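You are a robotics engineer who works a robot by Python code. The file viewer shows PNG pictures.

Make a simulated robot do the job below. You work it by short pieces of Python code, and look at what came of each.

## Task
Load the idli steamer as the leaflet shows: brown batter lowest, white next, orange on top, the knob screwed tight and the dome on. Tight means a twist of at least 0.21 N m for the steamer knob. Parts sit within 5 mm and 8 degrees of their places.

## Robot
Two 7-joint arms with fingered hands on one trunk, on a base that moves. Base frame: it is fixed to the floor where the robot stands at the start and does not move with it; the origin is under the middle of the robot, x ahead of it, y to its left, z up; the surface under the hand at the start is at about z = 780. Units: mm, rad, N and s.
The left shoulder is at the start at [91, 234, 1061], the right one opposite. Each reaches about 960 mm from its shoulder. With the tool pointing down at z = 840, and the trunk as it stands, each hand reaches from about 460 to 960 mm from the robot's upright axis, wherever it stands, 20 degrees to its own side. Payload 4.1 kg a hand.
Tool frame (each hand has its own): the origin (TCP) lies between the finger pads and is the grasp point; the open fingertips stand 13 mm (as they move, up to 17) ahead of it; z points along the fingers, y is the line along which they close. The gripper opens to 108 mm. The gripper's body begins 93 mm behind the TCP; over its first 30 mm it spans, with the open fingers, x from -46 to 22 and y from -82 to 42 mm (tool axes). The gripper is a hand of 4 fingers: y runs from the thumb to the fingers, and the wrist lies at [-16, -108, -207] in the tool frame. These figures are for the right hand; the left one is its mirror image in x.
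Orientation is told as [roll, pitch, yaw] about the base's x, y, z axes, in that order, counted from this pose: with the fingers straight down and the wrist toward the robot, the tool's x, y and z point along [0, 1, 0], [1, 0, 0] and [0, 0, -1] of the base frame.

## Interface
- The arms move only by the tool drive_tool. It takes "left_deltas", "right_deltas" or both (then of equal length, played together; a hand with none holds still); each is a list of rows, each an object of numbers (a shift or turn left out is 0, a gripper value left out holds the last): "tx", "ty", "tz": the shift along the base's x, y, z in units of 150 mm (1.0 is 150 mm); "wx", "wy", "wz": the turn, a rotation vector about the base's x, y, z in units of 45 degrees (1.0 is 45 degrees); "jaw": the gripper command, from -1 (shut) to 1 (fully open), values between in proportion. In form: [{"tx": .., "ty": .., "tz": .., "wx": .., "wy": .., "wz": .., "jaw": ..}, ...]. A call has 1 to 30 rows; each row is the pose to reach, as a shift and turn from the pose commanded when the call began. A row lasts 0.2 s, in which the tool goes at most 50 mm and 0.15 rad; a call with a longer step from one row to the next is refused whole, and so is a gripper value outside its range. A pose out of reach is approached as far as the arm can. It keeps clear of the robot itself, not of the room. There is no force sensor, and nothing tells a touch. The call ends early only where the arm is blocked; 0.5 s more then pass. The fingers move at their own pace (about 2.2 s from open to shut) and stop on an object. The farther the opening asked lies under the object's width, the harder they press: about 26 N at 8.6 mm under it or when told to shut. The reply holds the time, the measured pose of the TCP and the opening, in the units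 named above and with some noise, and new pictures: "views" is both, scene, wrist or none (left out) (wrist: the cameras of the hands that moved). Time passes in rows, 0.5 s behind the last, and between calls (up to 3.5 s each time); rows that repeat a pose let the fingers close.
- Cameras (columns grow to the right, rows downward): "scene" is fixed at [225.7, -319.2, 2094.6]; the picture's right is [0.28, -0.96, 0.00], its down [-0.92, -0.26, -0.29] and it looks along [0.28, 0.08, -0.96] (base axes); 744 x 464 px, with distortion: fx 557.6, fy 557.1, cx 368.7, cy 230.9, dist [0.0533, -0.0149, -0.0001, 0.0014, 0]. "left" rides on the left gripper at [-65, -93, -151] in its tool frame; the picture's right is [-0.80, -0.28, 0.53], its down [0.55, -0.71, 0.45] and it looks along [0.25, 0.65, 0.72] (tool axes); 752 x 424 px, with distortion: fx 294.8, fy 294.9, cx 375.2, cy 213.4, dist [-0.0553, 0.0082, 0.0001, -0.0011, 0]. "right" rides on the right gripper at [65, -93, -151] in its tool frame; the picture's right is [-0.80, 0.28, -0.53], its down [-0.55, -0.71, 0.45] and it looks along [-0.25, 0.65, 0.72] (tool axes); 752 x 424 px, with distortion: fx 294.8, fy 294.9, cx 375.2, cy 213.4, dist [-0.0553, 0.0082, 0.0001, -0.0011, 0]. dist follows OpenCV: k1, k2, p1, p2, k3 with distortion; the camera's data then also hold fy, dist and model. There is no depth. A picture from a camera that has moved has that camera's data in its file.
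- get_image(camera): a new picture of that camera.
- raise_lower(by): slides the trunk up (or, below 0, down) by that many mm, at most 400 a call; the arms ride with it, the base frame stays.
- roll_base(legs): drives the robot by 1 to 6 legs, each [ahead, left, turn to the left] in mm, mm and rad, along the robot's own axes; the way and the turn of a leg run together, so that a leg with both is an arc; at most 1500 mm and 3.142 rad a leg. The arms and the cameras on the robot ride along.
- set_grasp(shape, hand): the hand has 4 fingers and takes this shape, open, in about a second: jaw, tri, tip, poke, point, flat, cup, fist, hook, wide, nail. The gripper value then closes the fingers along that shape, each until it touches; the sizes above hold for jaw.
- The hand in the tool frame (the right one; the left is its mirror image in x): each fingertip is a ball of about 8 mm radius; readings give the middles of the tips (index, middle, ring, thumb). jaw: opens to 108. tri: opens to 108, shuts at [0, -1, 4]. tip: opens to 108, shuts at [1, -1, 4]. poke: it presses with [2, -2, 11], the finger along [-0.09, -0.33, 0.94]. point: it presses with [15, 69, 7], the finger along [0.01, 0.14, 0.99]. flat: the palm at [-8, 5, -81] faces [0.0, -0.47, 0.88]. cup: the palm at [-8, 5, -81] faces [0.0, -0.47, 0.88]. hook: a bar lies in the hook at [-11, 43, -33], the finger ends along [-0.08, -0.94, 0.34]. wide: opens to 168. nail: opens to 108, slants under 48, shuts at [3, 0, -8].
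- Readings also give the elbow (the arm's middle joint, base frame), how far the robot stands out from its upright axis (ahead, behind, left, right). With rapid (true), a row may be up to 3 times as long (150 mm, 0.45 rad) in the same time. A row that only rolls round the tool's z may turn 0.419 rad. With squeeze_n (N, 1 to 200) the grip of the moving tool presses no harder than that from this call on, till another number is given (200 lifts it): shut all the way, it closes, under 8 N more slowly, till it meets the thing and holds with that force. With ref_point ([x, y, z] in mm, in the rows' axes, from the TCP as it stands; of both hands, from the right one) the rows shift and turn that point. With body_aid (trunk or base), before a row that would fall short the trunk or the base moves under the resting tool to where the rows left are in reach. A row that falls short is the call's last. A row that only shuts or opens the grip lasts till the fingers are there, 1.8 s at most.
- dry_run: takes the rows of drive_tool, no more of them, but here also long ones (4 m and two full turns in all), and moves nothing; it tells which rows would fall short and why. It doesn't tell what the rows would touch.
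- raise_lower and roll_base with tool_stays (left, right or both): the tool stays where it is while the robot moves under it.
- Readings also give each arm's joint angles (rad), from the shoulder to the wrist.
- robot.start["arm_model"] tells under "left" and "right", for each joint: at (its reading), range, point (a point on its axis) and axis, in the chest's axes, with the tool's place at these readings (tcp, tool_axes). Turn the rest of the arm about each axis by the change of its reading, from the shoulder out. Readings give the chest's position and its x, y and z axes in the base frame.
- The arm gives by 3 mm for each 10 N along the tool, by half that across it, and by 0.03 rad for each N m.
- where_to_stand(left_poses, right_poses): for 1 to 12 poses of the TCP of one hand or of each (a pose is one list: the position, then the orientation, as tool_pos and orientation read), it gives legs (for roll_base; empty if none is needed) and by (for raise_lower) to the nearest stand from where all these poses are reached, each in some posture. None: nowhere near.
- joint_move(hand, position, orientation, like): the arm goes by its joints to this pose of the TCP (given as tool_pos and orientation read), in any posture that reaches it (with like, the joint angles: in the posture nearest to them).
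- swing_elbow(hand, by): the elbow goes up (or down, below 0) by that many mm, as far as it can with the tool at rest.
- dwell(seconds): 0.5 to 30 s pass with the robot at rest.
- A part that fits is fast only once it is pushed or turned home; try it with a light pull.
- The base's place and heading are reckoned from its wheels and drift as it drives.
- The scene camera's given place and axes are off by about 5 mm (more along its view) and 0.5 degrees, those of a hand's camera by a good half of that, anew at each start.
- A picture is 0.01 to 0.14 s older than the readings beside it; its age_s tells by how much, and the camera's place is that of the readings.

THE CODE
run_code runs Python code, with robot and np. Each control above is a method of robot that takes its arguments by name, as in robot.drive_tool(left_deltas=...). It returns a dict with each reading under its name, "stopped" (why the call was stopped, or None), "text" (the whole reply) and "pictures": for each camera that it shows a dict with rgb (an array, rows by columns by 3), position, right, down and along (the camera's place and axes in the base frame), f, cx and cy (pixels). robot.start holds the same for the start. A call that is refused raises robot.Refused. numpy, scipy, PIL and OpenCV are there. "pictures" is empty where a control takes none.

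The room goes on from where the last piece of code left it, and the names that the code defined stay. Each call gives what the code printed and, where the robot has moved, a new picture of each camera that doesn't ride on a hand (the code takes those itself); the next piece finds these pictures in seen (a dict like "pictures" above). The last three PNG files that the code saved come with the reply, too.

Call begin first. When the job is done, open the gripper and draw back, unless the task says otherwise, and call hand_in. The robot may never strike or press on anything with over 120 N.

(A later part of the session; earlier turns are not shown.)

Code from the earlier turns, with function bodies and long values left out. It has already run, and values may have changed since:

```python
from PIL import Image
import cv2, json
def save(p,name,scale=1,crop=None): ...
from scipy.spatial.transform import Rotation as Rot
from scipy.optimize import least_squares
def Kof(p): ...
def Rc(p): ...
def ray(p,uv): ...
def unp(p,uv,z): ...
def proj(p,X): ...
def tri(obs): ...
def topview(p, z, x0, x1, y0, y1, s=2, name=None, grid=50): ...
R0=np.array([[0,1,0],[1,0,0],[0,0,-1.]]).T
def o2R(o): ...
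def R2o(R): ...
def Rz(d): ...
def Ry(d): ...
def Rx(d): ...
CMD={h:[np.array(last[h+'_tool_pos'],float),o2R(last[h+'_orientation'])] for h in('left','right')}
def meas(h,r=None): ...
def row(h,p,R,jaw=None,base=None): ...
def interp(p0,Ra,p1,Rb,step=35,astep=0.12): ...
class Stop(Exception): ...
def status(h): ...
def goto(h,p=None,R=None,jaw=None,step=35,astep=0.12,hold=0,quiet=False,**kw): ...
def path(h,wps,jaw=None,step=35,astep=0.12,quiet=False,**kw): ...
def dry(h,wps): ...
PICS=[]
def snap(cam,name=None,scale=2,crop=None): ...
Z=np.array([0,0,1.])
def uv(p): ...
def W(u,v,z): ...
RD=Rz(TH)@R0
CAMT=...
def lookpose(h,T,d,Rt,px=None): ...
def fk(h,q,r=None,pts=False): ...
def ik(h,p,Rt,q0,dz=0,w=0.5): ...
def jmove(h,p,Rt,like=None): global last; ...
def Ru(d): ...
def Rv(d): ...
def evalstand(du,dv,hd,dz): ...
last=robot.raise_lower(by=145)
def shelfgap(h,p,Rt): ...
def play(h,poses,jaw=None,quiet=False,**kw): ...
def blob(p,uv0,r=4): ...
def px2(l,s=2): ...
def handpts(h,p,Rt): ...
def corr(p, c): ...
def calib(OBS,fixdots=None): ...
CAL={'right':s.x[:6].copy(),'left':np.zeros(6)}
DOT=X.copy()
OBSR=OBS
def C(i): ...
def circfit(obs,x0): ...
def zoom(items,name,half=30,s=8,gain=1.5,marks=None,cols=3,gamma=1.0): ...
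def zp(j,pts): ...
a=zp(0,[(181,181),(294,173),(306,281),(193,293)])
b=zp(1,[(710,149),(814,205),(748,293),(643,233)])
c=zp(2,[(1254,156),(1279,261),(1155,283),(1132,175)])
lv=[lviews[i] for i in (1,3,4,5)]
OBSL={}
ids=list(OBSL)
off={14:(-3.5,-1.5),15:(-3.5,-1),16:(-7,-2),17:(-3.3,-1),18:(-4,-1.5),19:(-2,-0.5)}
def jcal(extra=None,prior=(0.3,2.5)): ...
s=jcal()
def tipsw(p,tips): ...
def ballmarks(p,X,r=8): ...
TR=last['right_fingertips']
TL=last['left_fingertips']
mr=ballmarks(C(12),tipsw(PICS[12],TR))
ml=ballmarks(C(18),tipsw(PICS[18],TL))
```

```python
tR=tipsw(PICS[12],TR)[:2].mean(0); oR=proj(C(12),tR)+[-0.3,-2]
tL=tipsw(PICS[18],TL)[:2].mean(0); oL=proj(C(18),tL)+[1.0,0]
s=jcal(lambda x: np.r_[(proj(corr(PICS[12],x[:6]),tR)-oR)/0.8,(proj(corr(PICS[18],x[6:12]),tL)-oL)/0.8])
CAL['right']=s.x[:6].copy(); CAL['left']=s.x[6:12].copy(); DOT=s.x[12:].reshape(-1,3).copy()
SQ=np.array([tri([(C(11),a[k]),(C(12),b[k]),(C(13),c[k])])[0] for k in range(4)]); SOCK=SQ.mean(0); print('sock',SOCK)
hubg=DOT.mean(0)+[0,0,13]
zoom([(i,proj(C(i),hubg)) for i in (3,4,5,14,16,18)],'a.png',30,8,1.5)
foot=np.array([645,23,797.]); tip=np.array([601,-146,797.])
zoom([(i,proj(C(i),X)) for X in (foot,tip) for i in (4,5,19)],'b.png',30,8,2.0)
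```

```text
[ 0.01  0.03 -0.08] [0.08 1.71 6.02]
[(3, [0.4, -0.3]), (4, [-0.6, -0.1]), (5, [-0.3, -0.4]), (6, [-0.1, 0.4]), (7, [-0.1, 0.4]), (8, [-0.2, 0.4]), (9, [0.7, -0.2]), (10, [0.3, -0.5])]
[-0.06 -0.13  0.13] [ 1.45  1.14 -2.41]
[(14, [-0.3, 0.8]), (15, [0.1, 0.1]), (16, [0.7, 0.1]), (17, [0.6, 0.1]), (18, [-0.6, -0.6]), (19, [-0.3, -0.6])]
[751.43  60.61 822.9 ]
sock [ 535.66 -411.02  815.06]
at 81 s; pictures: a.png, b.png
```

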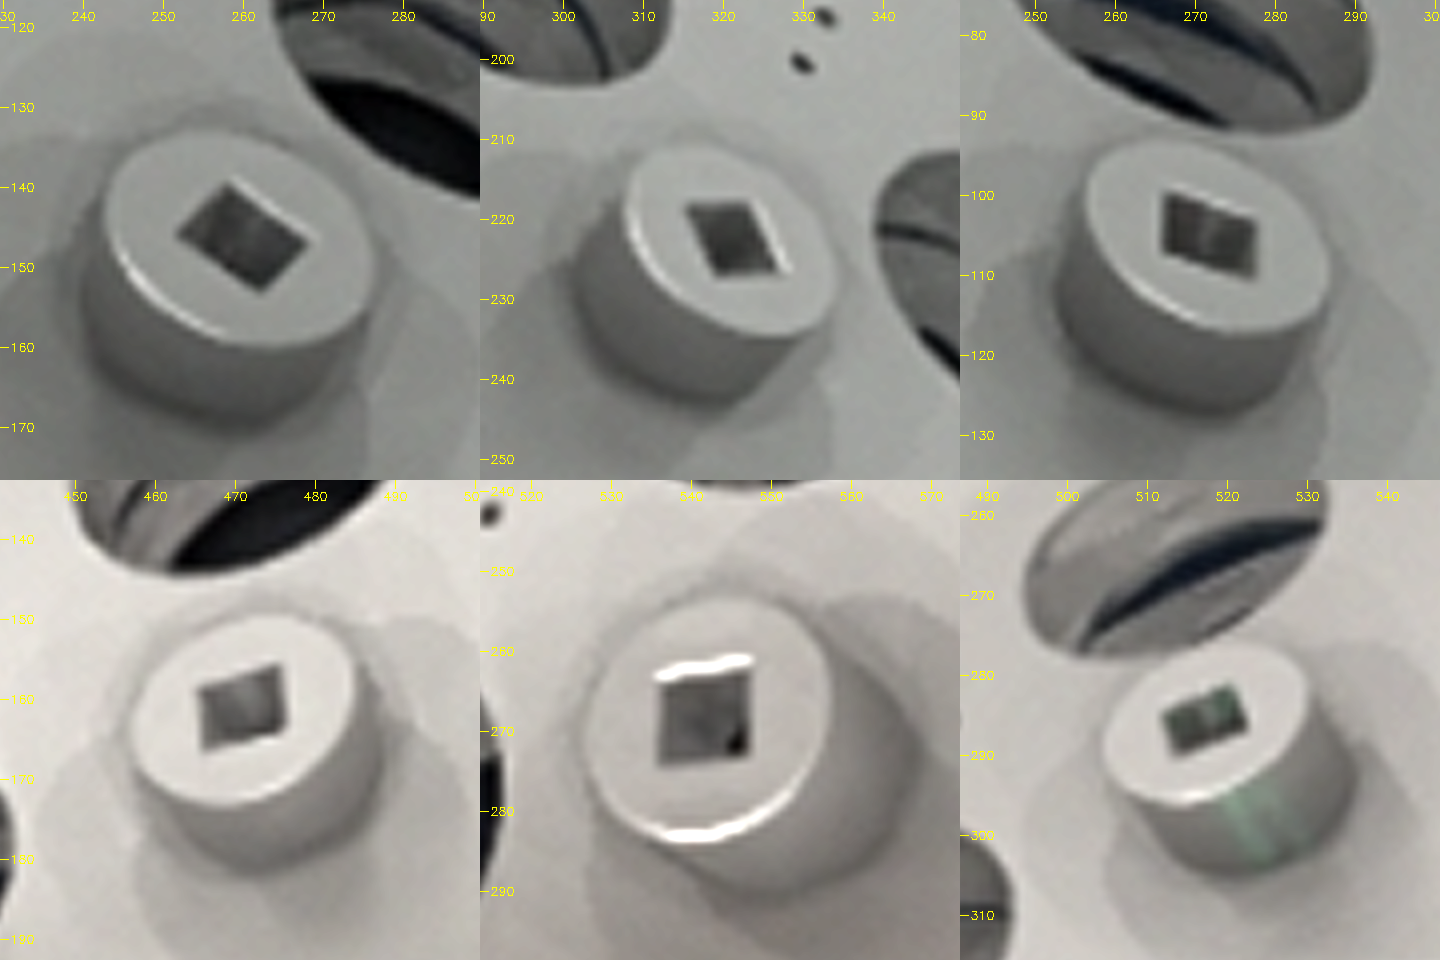

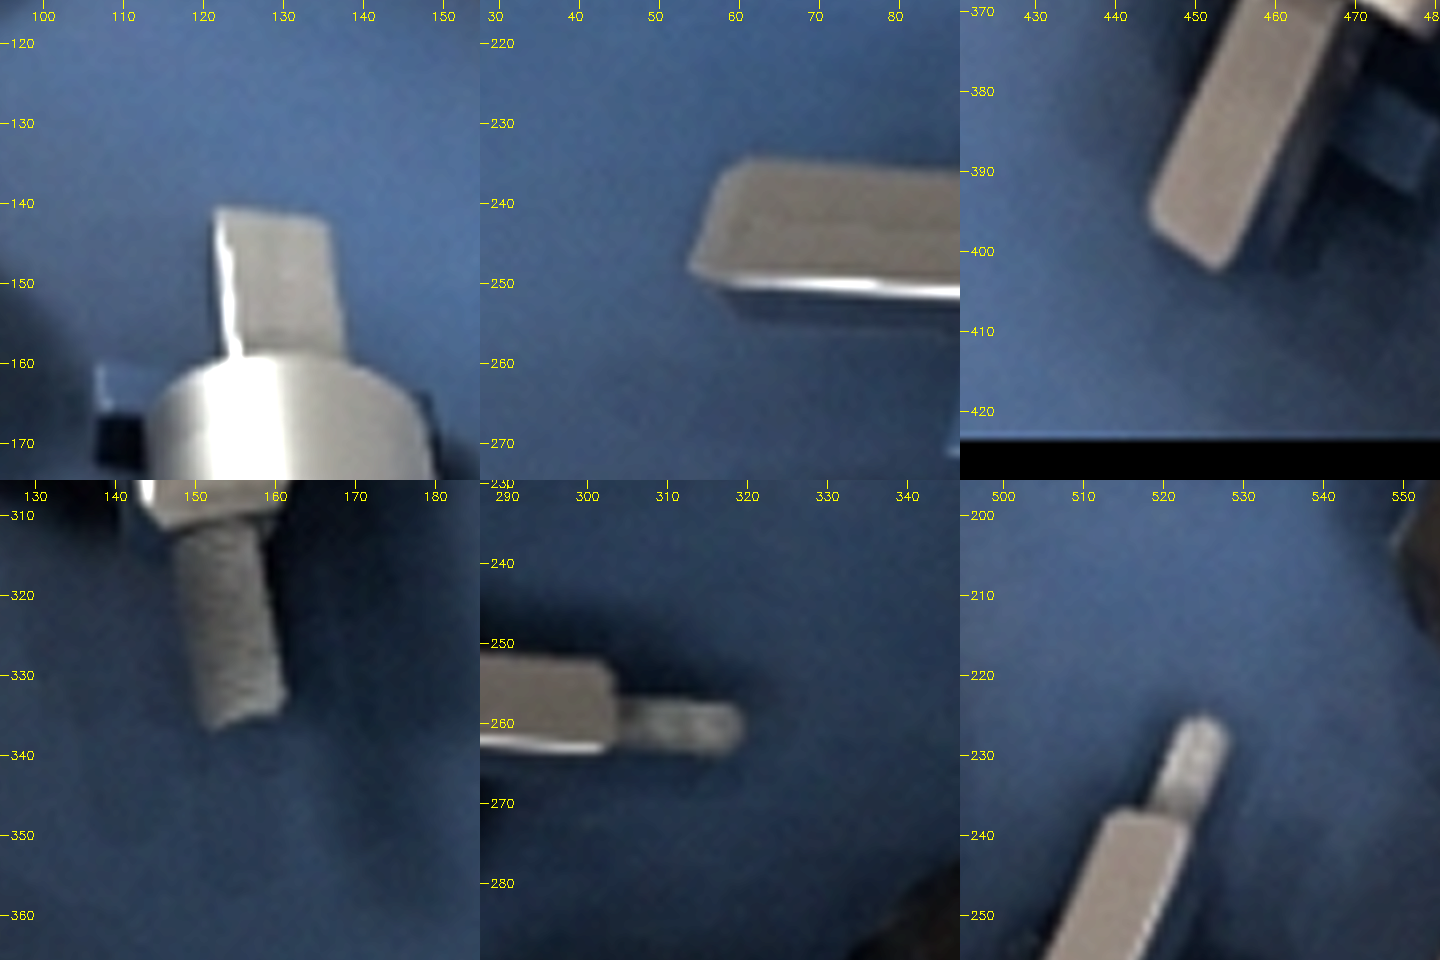

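```python
ft=[zp(0,[(275,215)])[0],zp(1,[(712,215)])[0],zp(2,[(1183,242)])[0]]
Xf,e=tri([(C(i),u) for i,u in zip((4,5,19),ft)]); print('foot top-face end',Xf,uv(Xf),e)
st=[zp(3,[(218,513)])[0],zp(4,[(612,706)])[0],zp(5,[(1148,812)])[0]]
Xs,e=tri([(C(i),u) for i,u in zip((4,5,19),st)]); print('shoulder top-face end',Xs,uv(Xs),e)
tp=[zp(3,[(246,716)])[0],zp(4,[(742,726)])[0],zp(5,[(1206,722)])[0]]
Xt,e=tri([(C(i),u) for i,u in zip((4,5,19),tp)]); print('tip',Xt,uv(Xt),e)
print(np.linalg.norm(Xs-Xf),np.degrees(np.arctan2(*(Xf-Xs)[[1,0]]))-90)
zoom([(i,proj(C(i),hubg)) for i in (3,4,5,14,16,18)],'a.png',30,8,1.5)
cs={3:zp(0,[(228,182),(310,243),(262,295),(177,233)]),4:zp(1,[(748,203),(778,272),(716,278),(685,204)]),5:zp(2,[(1165,191),(1257,221),(1256,282),(1162,250)]),
14:zp(3,[(197,688),(280,664),(288,727),(202,752)]),16:zp(4,[(657,683),(750,668),(749,757),(658,768)]),18:zp(5,[(1160,711),(1232,685),(1250,729),(1175,758)])}
HS=[]
for k in range(4):
    X,e=tri([(C(i),cs[i][k]) for i in cs]); HS.append(X); print(uv(X),e)
HS=np.array(HS); HUB=HS.mean(0); print('hub',HUB,uv(HUB))
for k in range(4):
    d=HS[(k+1)%4]-HS[k]; print(np.linalg.norm(d),(np.degrees(np.arctan2(d[1],d[0]))+45)%90-45)
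d=DOT[8]-DOT[2]; d2=DOT[11]-DOT[5]; print('plate yaw',np.degrees(np.arctan2(d[1],d[0]))+45,np.degrees(np.arctan2(d2[1],d2[0]))-45)
topview(C(16),HUB[2],HUB[0]-30,HUB[0]+30,HUB[1]-30,HUB[1]+30,10,'a.png',10)
topview(C(3),822.9,HUB[0]-110,HUB[0]+110,HUB[1]-110,HUB[1]+110,4,'b.png',20)
```

```text
foot top-face end [646.21  23.25 800.87] [620.44 182.15 800.87] [[-1.4, 0.4], [-0.6, -0.7], [-0.7, -0.5]]
shoulder top-face end [ 604.81 -130.53  801.5 ] [618.31  22.9  801.5 ] [[-0.6, 0.4], [-0.5, -0.3], [0.0, -0.4]]
tip [ 600.37 -145.99  798.18] [617.82   6.83 798.18] [[-1.4, 1.0], [-1.1, -0.3], [-0.4, -0.9]]
159.25862994990342 -15.067636296735898
[756.16  65.53 838.18] [[0.3, 0.0], [-0.4, -0.2], [0.1, -0.4], [-0.2, 0.8], [1.1, -0.0], [-0.6, -0.5]]
[755.99  55.12 837.92] [[0.3, -0.2], [-0.1, 0.1], [-0.2, -0.3], [-0.2, 1.1], [0.9, 0.2], [-0.4, -0.9]]
[746.1   55.02 837.94] [[0.4, -0.2], [-0.6, -0.1], [-0.0, -0.3], [-0.2, 1.0], [1.0, -0.2], [-0.5, -0.7]]
[746.44  65.61 837.98] [[0.4, -0.1], [-0.8, 0.0], [0.1, -0.1], [-0.1, 0.5], [0.8, -0.3], [-0.7, -0.6]]
hub [ 742.8  -127.09  838.01] [751.17  60.32 838.01]
10.41518612395356 -15.275738883715846
9.882803398934293 -13.724562889164702
10.586756079377261 -16.100168400164677
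9.729210636628968 -14.72183333538457
plate yaw -15.04756491020759 -14.939440208293927
at 81 s; pictures: a.png, b.png
```

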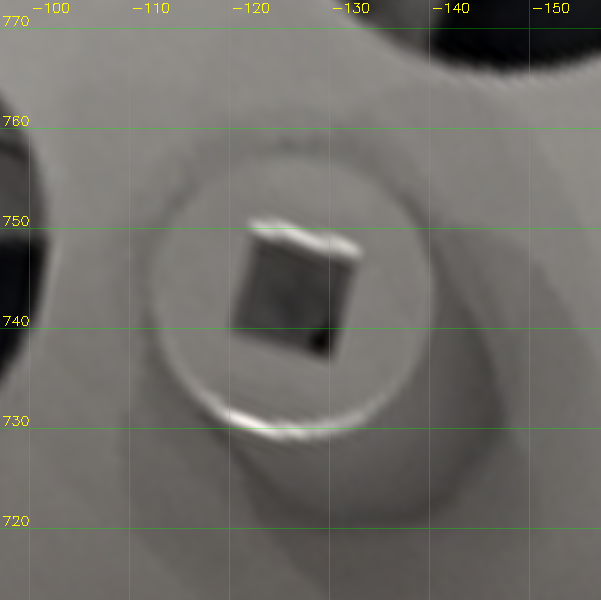

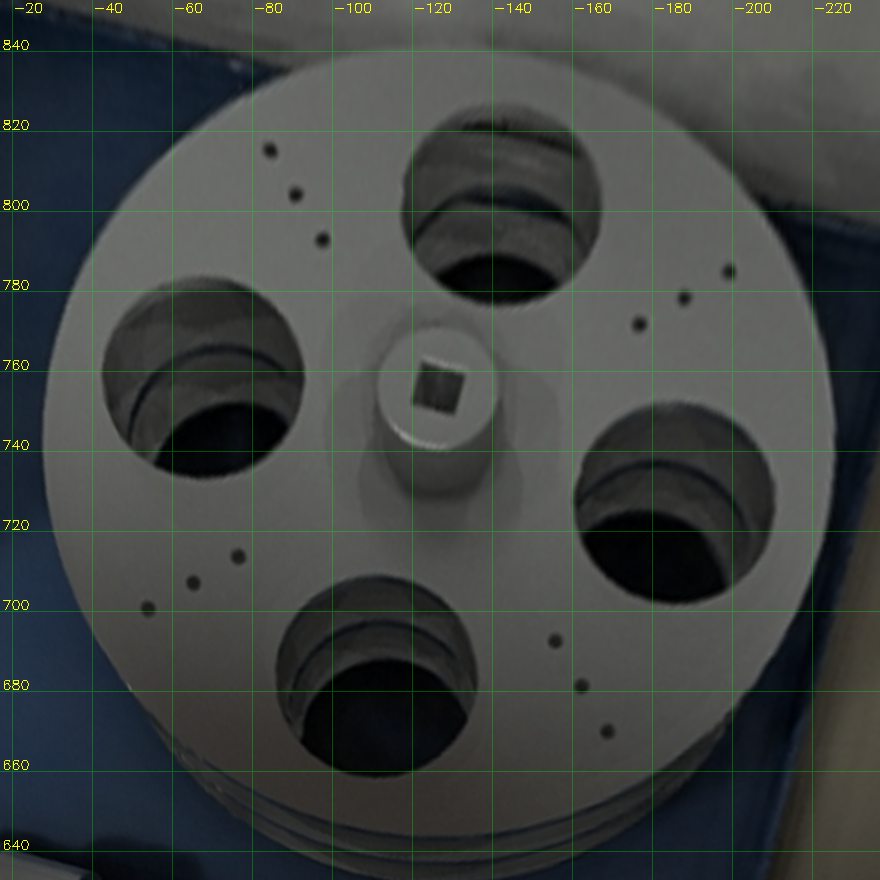

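```python
def aim(h,cam,T,Rpref,px=None):
    px=px or ((230,190) if h=='right' else (522,190))
    c,M=CAMT[h]
    dc=np.array([(px[0]-375)/294.8,(px[1]-213)/294.8,1]); dw=Rpref@(M.T@dc); dw/=np.linalg.norm(dw)
    t=np.array(T,float)-cam; t/=np.linalg.norm(t)
    ax=np.cross(dw,t); ang=np.arctan2(np.linalg.norm(ax),dw@t)
    Rt=Rot.from_rotvec(ax/np.linalg.norm(ax)*ang).as_matrix()@Rpref
    return cam-Rt@c,Rt
pL=W(560,30,950)
p,Rt=aim('right',W(560,-250,1010),pL+[0,0,35],Rz(60)@Rv(-40)@RD,(250,140))
print(uv(p),np.degrees(R2o(Rt)),handpts('right',p,Rt))
print(dry('right',[(p,Rt)])); print(dry('left',[(pL,RD)]))
print(ik('right',p,Rt,np.array(last['right_joint angles'])))
```

```text
[656.78 -95.1  961.89] [  4.38 -43.73  60.66] [[ 659.85  -47.92 1001.67]
 [ 695.76  -57.65 1003.2 ]
 [ 652.39 -137.76  917.9 ]
 [ 630.41 -315.68 1035.51]
 [ 641.22 -262.49 1026.61]
 [ 658.15 -152.01 1018.98]
 [ 560.   -250.   1010.  ]]
every row is in reach
right fingertips at the last pose, as now bent (base frame): [[628.0, -209.0, 1002.0], [645.0, -217.0, 1001.0], [660.0, -228.0, 1003.0], [598.0, -295.0, 918.0]]
every row is in reach
left fingertips at the last pose, as now bent (base frame): [[605.0, -132.0, 948.0], [610.0, -114.0, 948.0], [615.0, -96.0, 952.0], [490.0, -86.0, 950.0]]
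(array([ 0.45,  0.92, -0.2 ,  1.62,  2.12, -0.93, -1.01]), np.float64(0.006657726027949355))
at 81 s; pictures: scene
```

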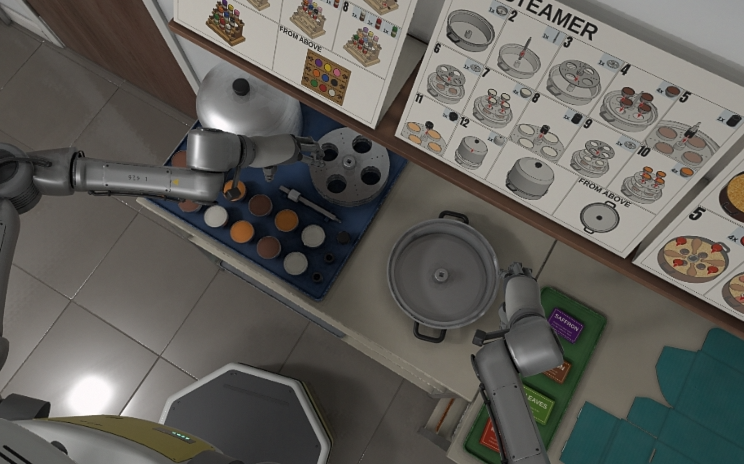

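```python
pL=W(560,60,960)
goto('left',pL,RD,hold=1)
goto('right',p,Rt,hold=2)
def grasp(h,shape):
    global last
    last=robot.set_grasp(shape=shape,hand=h)
def jaw(h,j,n=1,**kw):
    play(h,[(CMD[h][0],CMD[h][1],j)]*n,quiet=True,**kw); print(h,'jaw',round(j,2),'gap',last[h+'_finger_gap'],last[h+'_fingertips'])
def gapcmd(g,full=108): return 2*g/full-1
def sideview(pic,tool,x=0,s=3,yr=(-90,90),zr=(-110,30)):
    t,Rt=tool
    ys=np.arange(yr[1],yr[0],-1/s); zs=np.arange(zr[0],zr[1],1/s); Y,Zz=np.meshgrid(ys,zs)
    Pw=np.c_[np.full(Y.size,x),Y.ravel(),Zz.ravel()]@Rt.T+t
    u=proj(pic,Pw); im=cv2.remap(pic['rgb'],u[:,0].reshape(Y.shape).astype('f4'),u[:,1].reshape(Y.shape).astype('f4'),cv2.INTER_CUBIC)
    im=np.clip(im*1.5,0,255).astype('u1'); ov=im.copy()
    for y in range(-80,90,20): cv2.line(ov,(int((yr[1]-y)*s),0),(int((yr[1]-y)*s),im.shape[0]),(0,255,0),1); cv2.putText(ov,str(y),(int((yr[1]-y)*s),12),0,0.45,(255,255,0),1)
    for z in range(-100,30,20): cv2.line(ov,(0,int((z-zr[0])*s)),(im.shape[1],int((z-zr[0])*s)),(0,255,0),1); cv2.putText(ov,str(z),(0,int((z-zr[0])*s)),0,0.45,(255,255,0),1)
    return cv2.addWeighted(im,0.55,ov,0.45,0)
tiles=[]
for shape,gs in (('jaw',(70,40,22)),('tri',(60,28)),('tip',(28,))):
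    grasp('left',shape)
    for g in gs:
        jaw('left',gapcmd(g),2); q=snap('right'); tiles.append(sideview(C(q),meas('left'),-5))
Image.fromarray(np.vstack([np.hstack(tiles[:3]),np.hstack(tiles[3:])])).save('a.png'); save(q,'b.png',2)
```

```text
left t=83 pos [555.5 -78.9 961.9] err [-1.97  1.28  1.9 ] rot err deg [-0.08 -0.1   0.03] gap 107.8 stopped None
right t=86 pos [ 612.1 -255.1  961.2] err [-0.84 -0.72 -0.69] rot err deg [-0.01  0.12  0.06] gap 108.0 stopped None
left jaw 0.3 gap 69.2 [[-8.6, 43.6, 3.3], [10.7, 42.5, 3.7], [26.9, 42.6, -0.3], [3.6, -42.4, 2.7]]
left jaw -0.26 gap 39.2 [[-9.1, 28.2, 4.2], [10.1, 26.9, 5.1], [26.7, 27.5, -0.1], [2.2, -27.6, 2.6]]
left jaw -0.59 gap 19.2 [[-8.4, 18.0, 5.2], [10.9, 18.5, 4.9], [27.6, 18.7, 0.2], [1.3, -18.9, 2.8]]
left jaw 0.11 gap 59.4 [[-8.7, 37.1, 4.0], [9.9, 36.9, 5.4], [27.3, -7.5, -60.4], [4.0, -36.3, 3.0]]
left jaw -0.48 gap 27.5 [[-8.8, 21.0, 3.9], [10.2, 20.9, 4.1], [26.9, -7.3, -58.4], [1.5, -22.1, 2.8]]
left jaw -0.48 gap 24.9 [[-0.3, 20.6, 4.3], [9.8, -3.9, -51.4], [27.1, -7.6, -59.4], [0.8, -21.9, 3.5]]
at 99 s; pictures: scene, a.png, b.png
```

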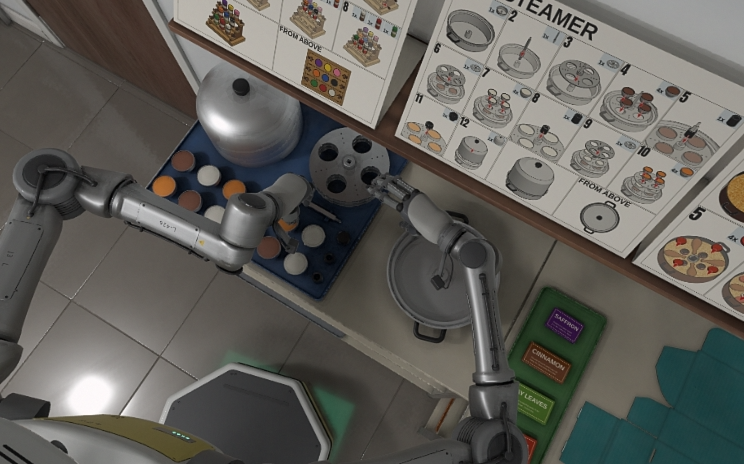

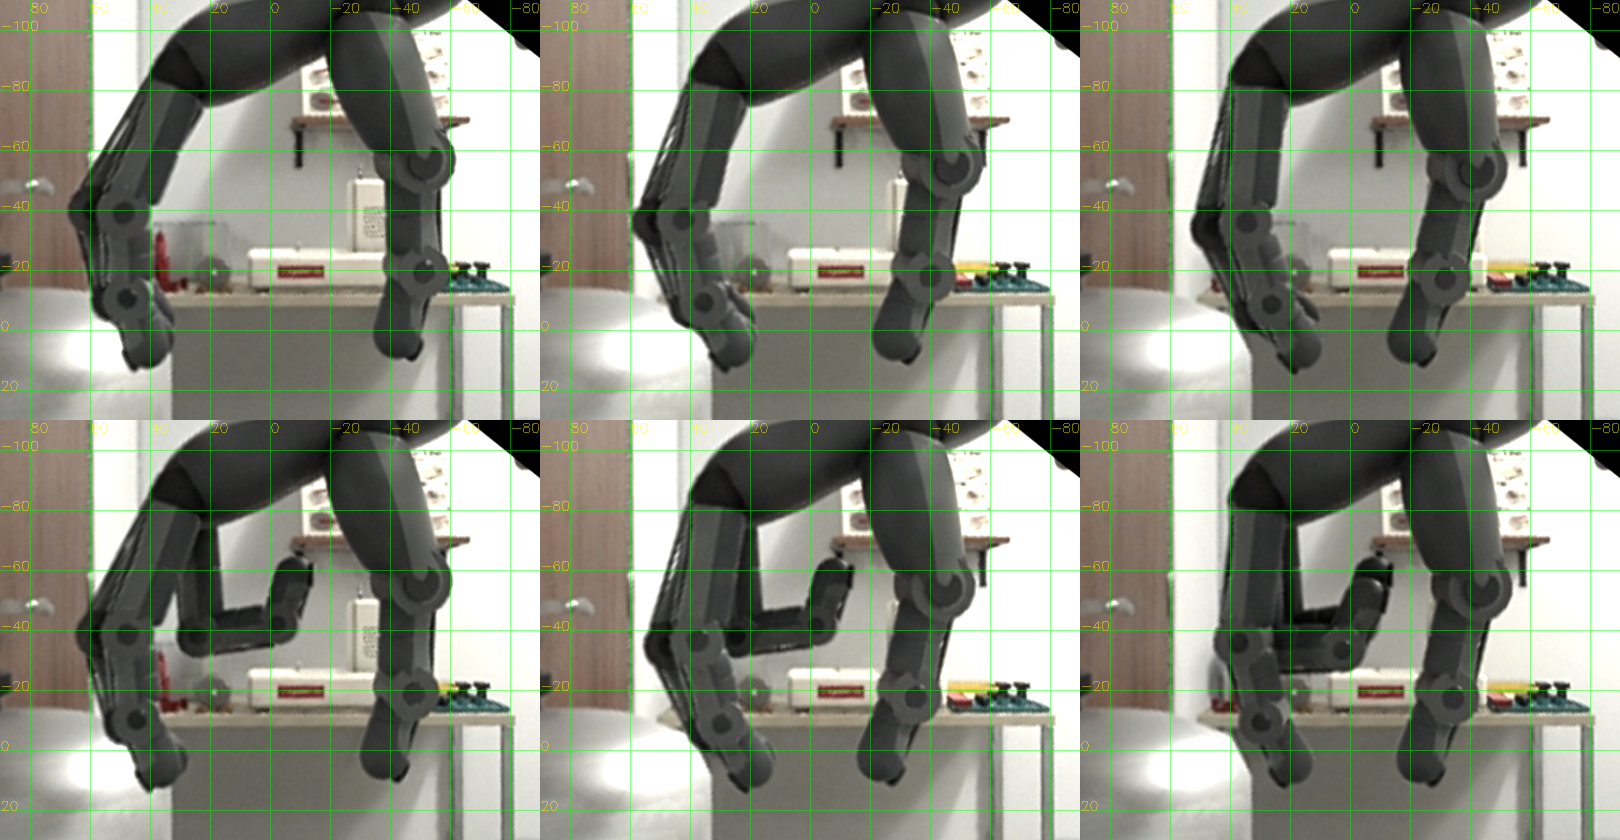

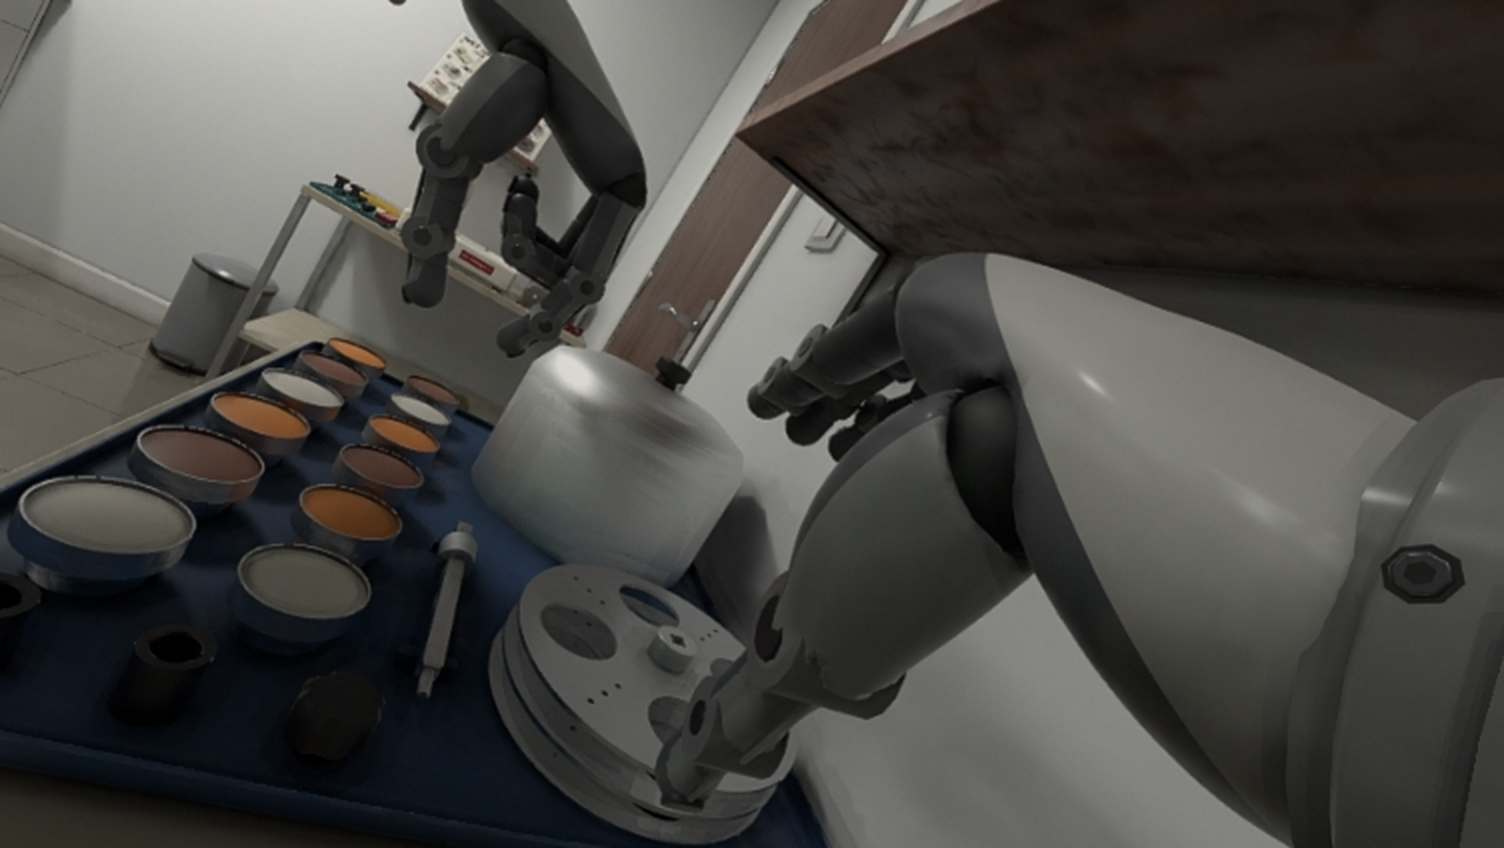

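```python
def overlay(p,lines,name=None,center=None,half=(120,80),s=5,gain=1.6,ret=False):
    allp=np.vstack(lines); c=proj(p,allp.mean(0)) if center is None else np.array(center)
    x0,y0=int(c[0]-half[0]),int(c[1]-half[1])
    M=np.array([[s,0,-x0*s+(s-1)/2],[0,s,-y0*s+(s-1)/2]],float)
    im=cv2.warpAffine(p['rgb'],M,(int(2*half[0]*s),int(2*half[1]*s)),flags=cv2.INTER_CUBIC)
    im=np.clip(im*float(gain),0,255).astype('u1'); ov=im.copy()
    for l in lines:
        u=(proj(p,np.array(l))-[x0,y0])*s+(s-1)/2
        cv2.polylines(ov,[np.round(u*16).astype('i4')],False,(255,0,0),1,cv2.LINE_AA,4)
    im=cv2.addWeighted(im,0.35,ov,0.65,0)
    if name: Image.fromarray(im).save(name)
    return im
def circ(c,r,Rm=np.eye(3),n=48):
    t=np.linspace(0,2*np.pi,n+1); return np.array(c)+r*(np.outer(np.cos(t),Rm[:,0])+np.outer(np.sin(t),Rm[:,1]))
def sq(c,a,Rm=np.eye(3)):
    return np.array(c)+np.array([[1,1,0],[1,-1,0],[-1,-1,0],[-1,1,0],[1,1,0]])*a/2@Rm.T
RODD=dict(a=9.6,c0=28.5,c1=52.5,rc=12,sh=160,tip=175.5,rt=3)
def rodlines(o,Rm):
    d=RODD; ax=Rm[:,2]; s0=sq(o,d['a'],Rm); s1=sq(o+ax*d['sh'],d['a'],Rm)
    return [s0,s1]+[np.linspace(s0[k],s1[k],8) for k in range(4)]+[circ(o+ax*d['c0'],d['rc'],Rm),circ(o+ax*d['c1'],d['rc'],Rm),circ(o+ax*d['tip'],d['rt'],Rm)]
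ax=(Xs-Xf); ax[2]=0; ax/=np.linalg.norm(ax); Rrod=np.c_[Z,np.cross(ax,Z),ax]; orod=Xf.copy(); orod[2]=796.6
ims=[overlay(C(5),rodlines(orod,Rrod),half=(150,40),s=5,center=(188,255))]
Image.fromarray(ims[0]).save('a.png')
Image.fromarray(np.hstack([overlay(C(i),rodlines(orod,Rrod),half=(60,110),s=4) for i in (4,19,17)])).save('b.png')
```

```text
at 99 s; pictures: a.png, b.png
```

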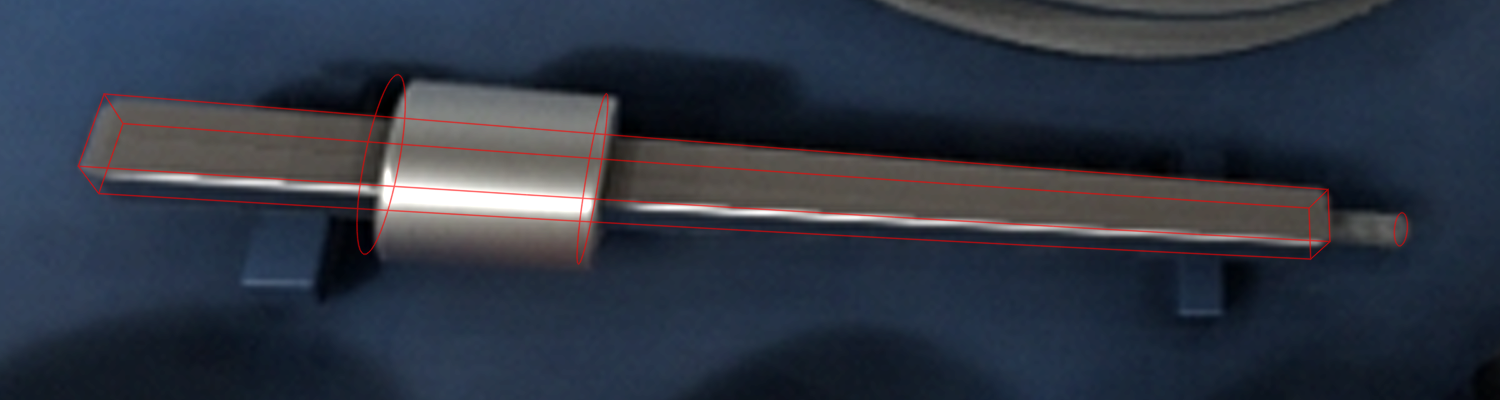

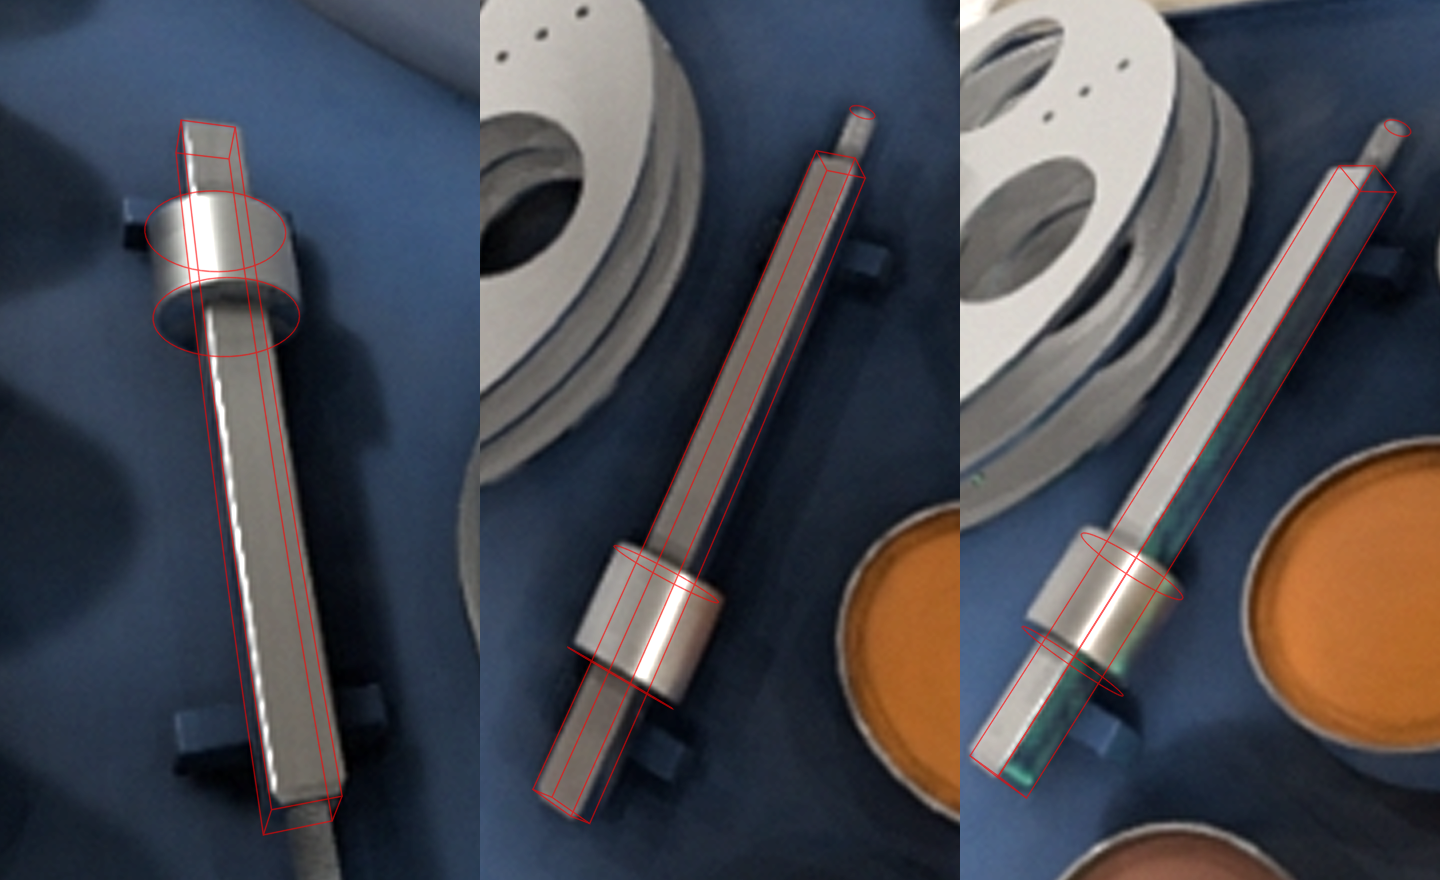

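```python
RODD.update(a=9.4,c0=29.5,c1=53)
print('orange',circfit([(C(5),px2([(340,607),(426,690),(280,812),(198,735),(250,632),(385,772)])),(C(19),px2([(1105,647),(1220,745),(1155,816),(1039,715),(1190,677),(1075,785)])),(C(4),px2([(30,300),(136,372),(0,437),(100,322),(100,418)]))],[566,-17,808,28]))
print('white',circfit([(C(5),px2([(575,603),(648,682),(562,770),(491,690)])),(C(19),px2([(1182,474),(1277,548),(1200,610),(1105,535)])),(C(4),px2([(30,495),(141,575),(0,697)]))],[550,-90,808,28]))
def settle(h,p,Rt,n=2,tol=0.4,quiet=False,**kw):
    p=np.array(p,float)
    for i in range(n):
        a,b=meas(h); e=p-a; w=Rot.from_matrix(Rt@b.T)
        if np.linalg.norm(e)<tol and w.magnitude()<0.004: break
        if np.linalg.norm(e)>8: print('big error',e); break
        goto(h,CMD[h][0]+e,w.as_matrix()@CMD[h][1],hold=1,quiet=True,**kw)
    a,b=meas(h)
    if not quiet: print(h,'at',a,'uvz',uv(a),'off',a-p,'deg',np.degrees(Rot.from_matrix(b@Rt.T).as_rotvec()),'gap',last[h+'_finger_gap'])
def rel(h,d,step=10,hold=1,**kw): return goto(h,CMD[h][0]+np.array(d,float),step=step,hold=hold,**kw)
RP=Rz(-15)@R0
col=orod+ax*41.2; print(col,uv(col))
grasp('left','tri'); jaw('left',gapcmd(34),2)
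# right camera stands a bit further off
goto('right',CMD['right'][0]+W(0,-30,0),hold=1)
tgt=col+[0,0,3.7]-RP@np.array([0.7,-0.4,0])
goto('left',tgt+[0,0,110],RP,quiet=True); goto('left',tgt+[0,0,45],RP,step=20,hold=1); settle('left',tgt+[0,0,45],RP)
q=snap('left','a.png'); q=snap('right','b.png')
```

```text
orange (array([563.99, -20.96, 812.27,  28.28]), np.float64(1.5590638008930107))
white (array([544.22, -94.28, 811.4 ,  28.62]), np.float64(1.345102608018351))
[635.5  -16.53 796.6 ] [619.89 140.95 796.6 ]
left jaw -0.37 gap 32.6 [[-9.0, 23.5, 4.9], [8.8, 24.5, 4.1], [26.8, -7.4, -59.9], [1.4, -24.7, 2.5]]
right t=103 pos [ 606.3 -283.3  960.8] err [ 0.77  0.15 -1.09] rot err deg [-0.06  0.15 -0.06] gap 108.0 stopped None
left t=105 pos [632.6 -16.6 846.7] err [-3.1   0.71  1.4 ] rot err deg [-0.03 -0.11 -0.13] gap 33.8 stopped None
left at [638.1 -19.3 843.9] uvz [623.1  138.91 843.9 ] off [ 2.4  -1.99 -1.4 ] deg [-0.03 -0.11 -0.13] gap 33.8
at 106 s; pictures: scene, a.png, b.png
```

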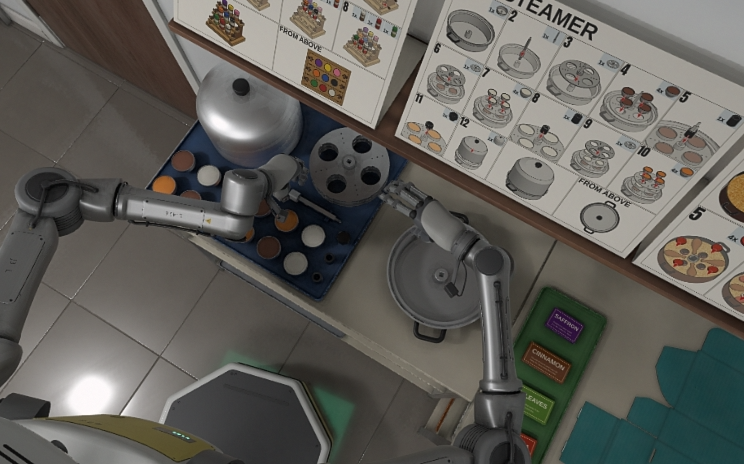

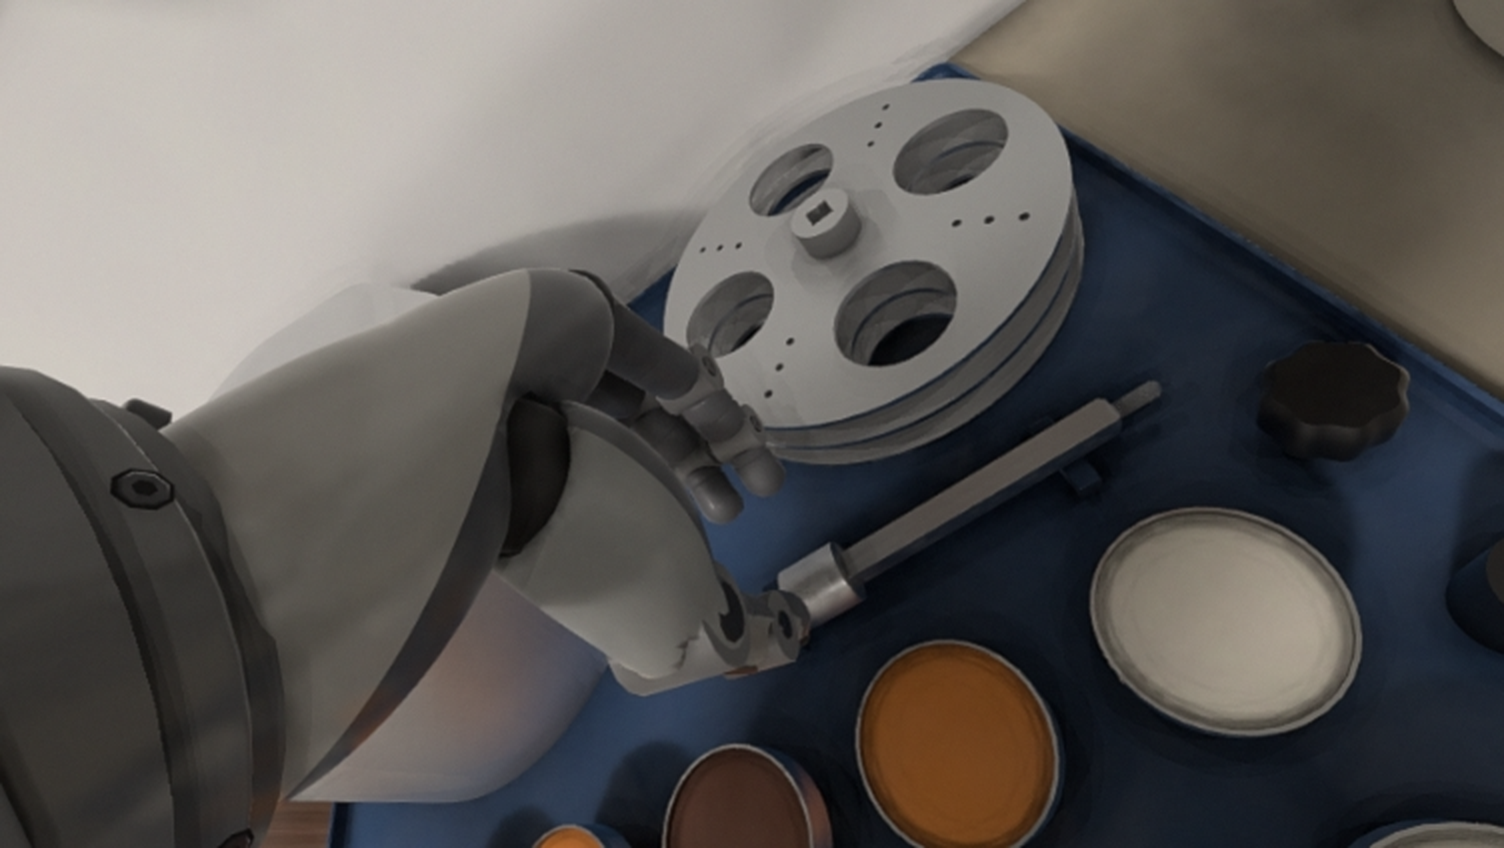

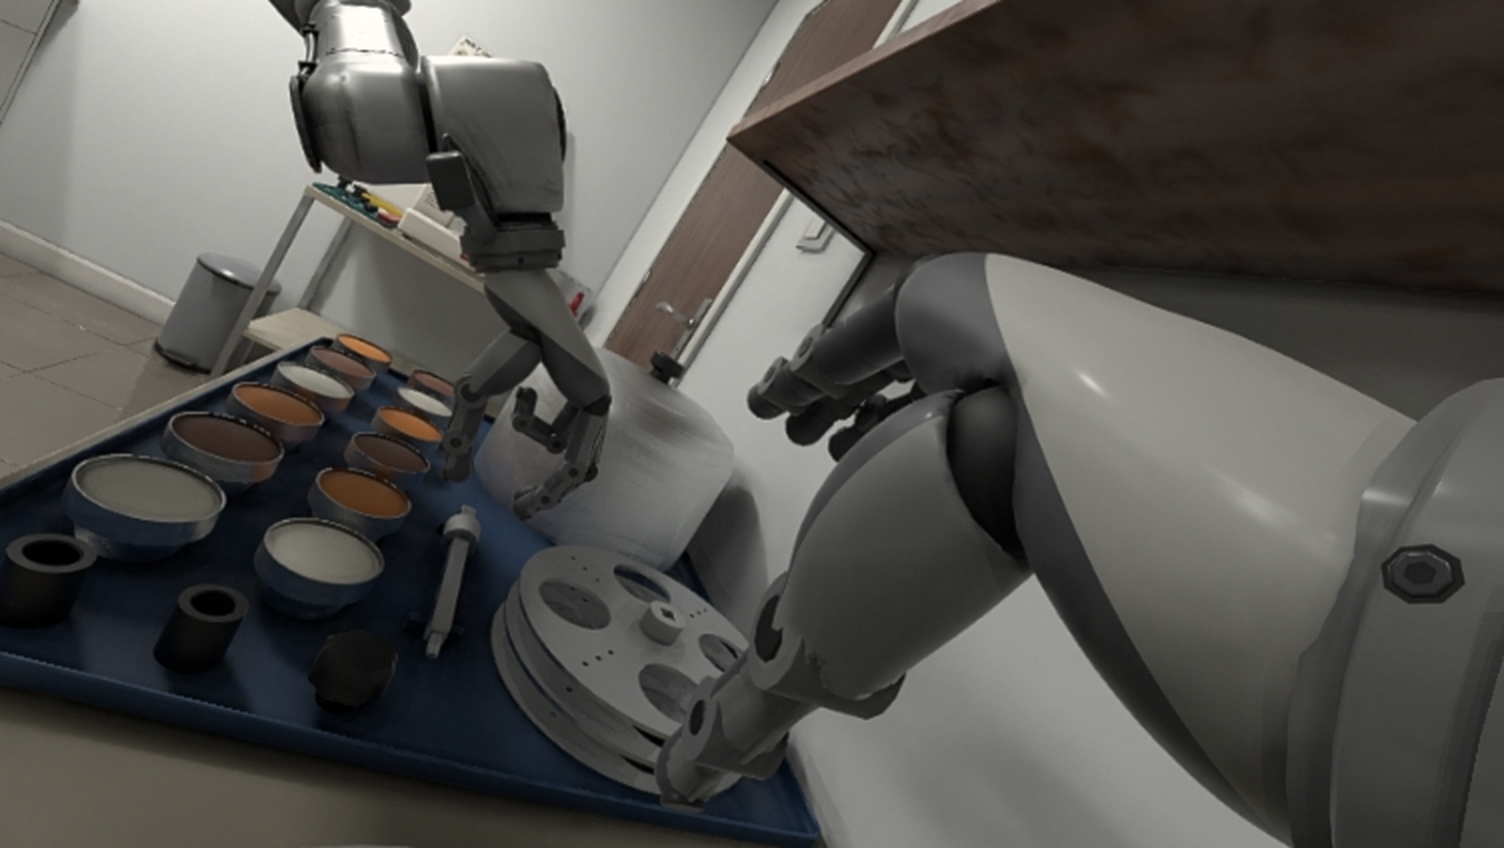

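```python
t45=tgt+[0,0,45]
print(CMD['left'][0]-t45)
last=robot.dwell(seconds=1); print(meas('left')[0]-t45)
for d in ([-1,0,0],[-1,0,0],[-1,0,0],[0,1,0],[0,1,0],[0,0,1],[0,0,1],[0,0,0],[1,0,0],[1,0,0],[0,0,-1],[0,0,-1],[0,-1,0]):
    rel('left',d,quiet=True); print(d,'cmd',CMD['left'][0]-t45,'meas',meas('left')[0]-t45,last['left_orientation'],last['chest position'])
```

```text
[ 2.31 -1.92 -2.8 ]
[ 2.4  -1.99 -1.3 ]
[-1, 0, 0] cmd [ 1.31 -1.92 -2.8 ] meas [-0.8   0.51  0.1 ] [0.0, -0.002, -0.264] [-44.9, 16.0, 1203.4]
[-1, 0, 0] cmd [ 0.31 -1.92 -2.8 ] meas [-0.9  -0.69  0.5 ] [0.0, -0.002, -0.264] [-44.9, 16.0, 1203.4]
[-1, 0, 0] cmd [-0.69 -1.92 -2.8 ] meas [-2.6   0.51 -0.4 ] [0.0, -0.002, -0.264] [-44.9, 16.0, 1203.4]
[0, 1, 0] cmd [-0.69 -0.92 -2.8 ] meas [-3.8   1.51 -1.2 ] [0.0, -0.002, -0.264] [-44.9, 16.0, 1203.4]
[0, 1, 0] cmd [-0.69  0.08 -2.8 ] meas [-3.1   1.81 -0.3 ] [0.0, -0.002, -0.264] [-44.9, 16.1, 1203.4]
[0, 0, 1] cmd [-0.69  0.08 -1.8 ] meas [-3.6   1.21  1.  ] [0.0, -0.002, -0.264] [-44.9, 16.1, 1203.4]
[0, 0, 1] cmd [-0.69  0.08 -0.8 ] meas [-2.3   1.21  0.7 ] [0.0, -0.002, -0.264] [-44.9, 16.0, 1203.4]
[0, 0, 0] cmd [-0.69  0.08 -0.8 ] meas [-2.3   1.31  0.7 ] [0.0, -0.002, -0.264] [-44.9, 16.1, 1203.4]
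[1, 0, 0] cmd [ 0.31  0.08 -0.8 ] meas [-2.2   3.11  1.1 ] [0.0, -0.002, -0.264] [-44.9, 16.1, 1203.4]
[1, 0, 0] cmd [ 1.31  0.08 -0.8 ] meas [-0.5   2.21  0.8 ] [0.0, -0.002, -0.264] [-44.9, 16.1, 1203.4]
[0, 0, -1] cmd [ 1.31  0.08 -1.8 ] meas [-0.4   1.81  0.3 ] [0.0, -0.002, -0.264] [-44.9, 16.0, 1203.4]
[0, 0, -1] cmd [ 1.31  0.08 -2.8 ] meas [-1.5   1.31 -0.5 ] [0.0, -0.002, -0.264] [-44.9, 16.1, 1203.4]
[0, -1, 0] cmd [ 1.31 -0.92 -2.8 ] meas [-0.2  -0.39 -1.4 ] [0.0, -0.002, -0.264] [-44.9, 16.1, 1203.4]
at 115 s; pictures: scene
```

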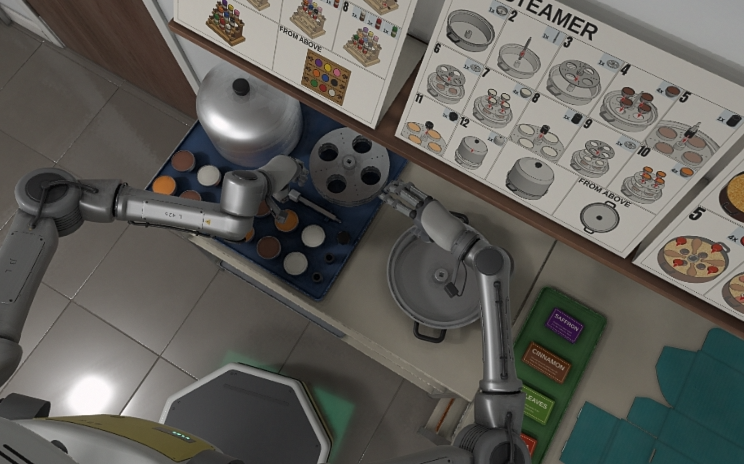

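```python
def truecam(q,X=None,r=3):
    X=DOT if X is None else X
    c=C(q); o=[blob(q,proj(c,x),r) for x in X]
    ok=[k for k in range(len(X)) if o[k] is not None and np.linalg.norm(o[k]-proj(c,X[k]))<3]
    return np.array([o[k] for k in ok]),X[ok]
base=None
for d in ([0,0,0],[0,0.5,0],[0,0.5,0],[0,0.5,0],[0,-0.5,0],[0,-0.5,0],[0,-0.5,0],[0.5,0,0],[0.5,0,0],[-0.5,0,0],[-0.5,0,0],[0,0,1],[0,0,-1]):
    rel('left',d,quiet=True); q=snap('left'); o,X=truecam(q)
    if base is None: base=dict(C(q))
    def f(x):
        b=dict(base); b['position']=base['position']+[x[0],x[1],0]+[0,0,CMD['left'][0][2]-t45[2]+2.8]; return (proj(b,X)-o).ravel()
    s=least_squares(f,[0,0])
    print(d,'cmd',CMD['left'][0]-t45,'meas',meas('left')[0]-t45,'cam',q['position']-base['position'],'vision',s.x,len(o))
```

```text
[0, 0, 0] cmd [ 1.31 -0.92 -2.8 ] meas [-0.2  -0.49 -1.2 ] cam [ 2.97  0.37 -0.44] vision [0.01 0.34] 12
[0, 0.5, 0] cmd [ 1.31 -0.42 -2.8 ] meas [-0.8   1.01 -2.  ] cam [ 2.77  1.17 -1.64] vision [0.5  1.36] 12
[0, 0.5, 0] cmd [ 1.31  0.08 -2.8 ] meas [-0.9   1.01 -2.  ] cam [ 2.77  1.17 -1.74] vision [0.48 1.39] 12
[0, 0.5, 0] cmd [ 1.31  0.58 -2.8 ] meas [-0.7   2.81 -2.  ] cam [ 2.47  1.97 -1.24] vision [-0.02  1.95] 12
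[0, -0.5, 0] cmd [ 1.31  0.08 -2.8 ] meas [-0.6   3.01 -2.1 ] cam [ 2.67  2.07 -1.24] vision [-0.03  2.18] 12
[0, -0.5, 0] cmd [ 1.31 -0.42 -2.8 ] meas [-2.5   1.91 -0.  ] cam [ 2.37  1.17 -1.14] vision [0.98 0.7 ] 12
[0, -0.5, 0] cmd [ 1.31 -0.92 -2.8 ] meas [-2.5   1.91  0.1 ] cam [ 2.27  1.17 -1.14] vision [1.01 0.59] 12
[0.5, 0, 0] cmd [ 1.81 -0.92 -2.8 ] meas [ 1.3  -0.39 -0.5 ] cam [3.77 1.97 0.36] vision [1.82 0.71] 12
[0.5, 0, 0] cmd [ 2.31 -0.92 -2.8 ] meas [ 1.6  -0.39 -1.4 ] cam [ 4.37  0.77 -1.34] vision [2.2 0.7] 12
[-0.5, 0, 0] cmd [ 1.81 -0.92 -2.8 ] meas [ 1.4  -0.49 -1.5 ] cam [ 4.17  0.57 -1.54] vision [1.82 0.56] 12
[-0.5, 0, 0] cmd [ 1.31 -0.92 -2.8 ] meas [-0.2   1.21 -1.2 ] cam [ 3.17  0.67 -1.84] vision [0.49 0.73] 12
[0, 0, 1] cmd [ 1.31 -0.92 -1.8 ] meas [ 0.1  -0.29 -0.3 ] cam [ 2.97 -0.83 -0.44] vision [0.35 0.27] 12
[0, 0, -1] cmd [ 1.31 -0.92 -2.8 ] meas [ 0.2  -0.29 -0.3 ] cam [ 3.07 -0.83 -0.54] vision [ 1.44 -0.02] 12
at 122 s; pictures: scene
```

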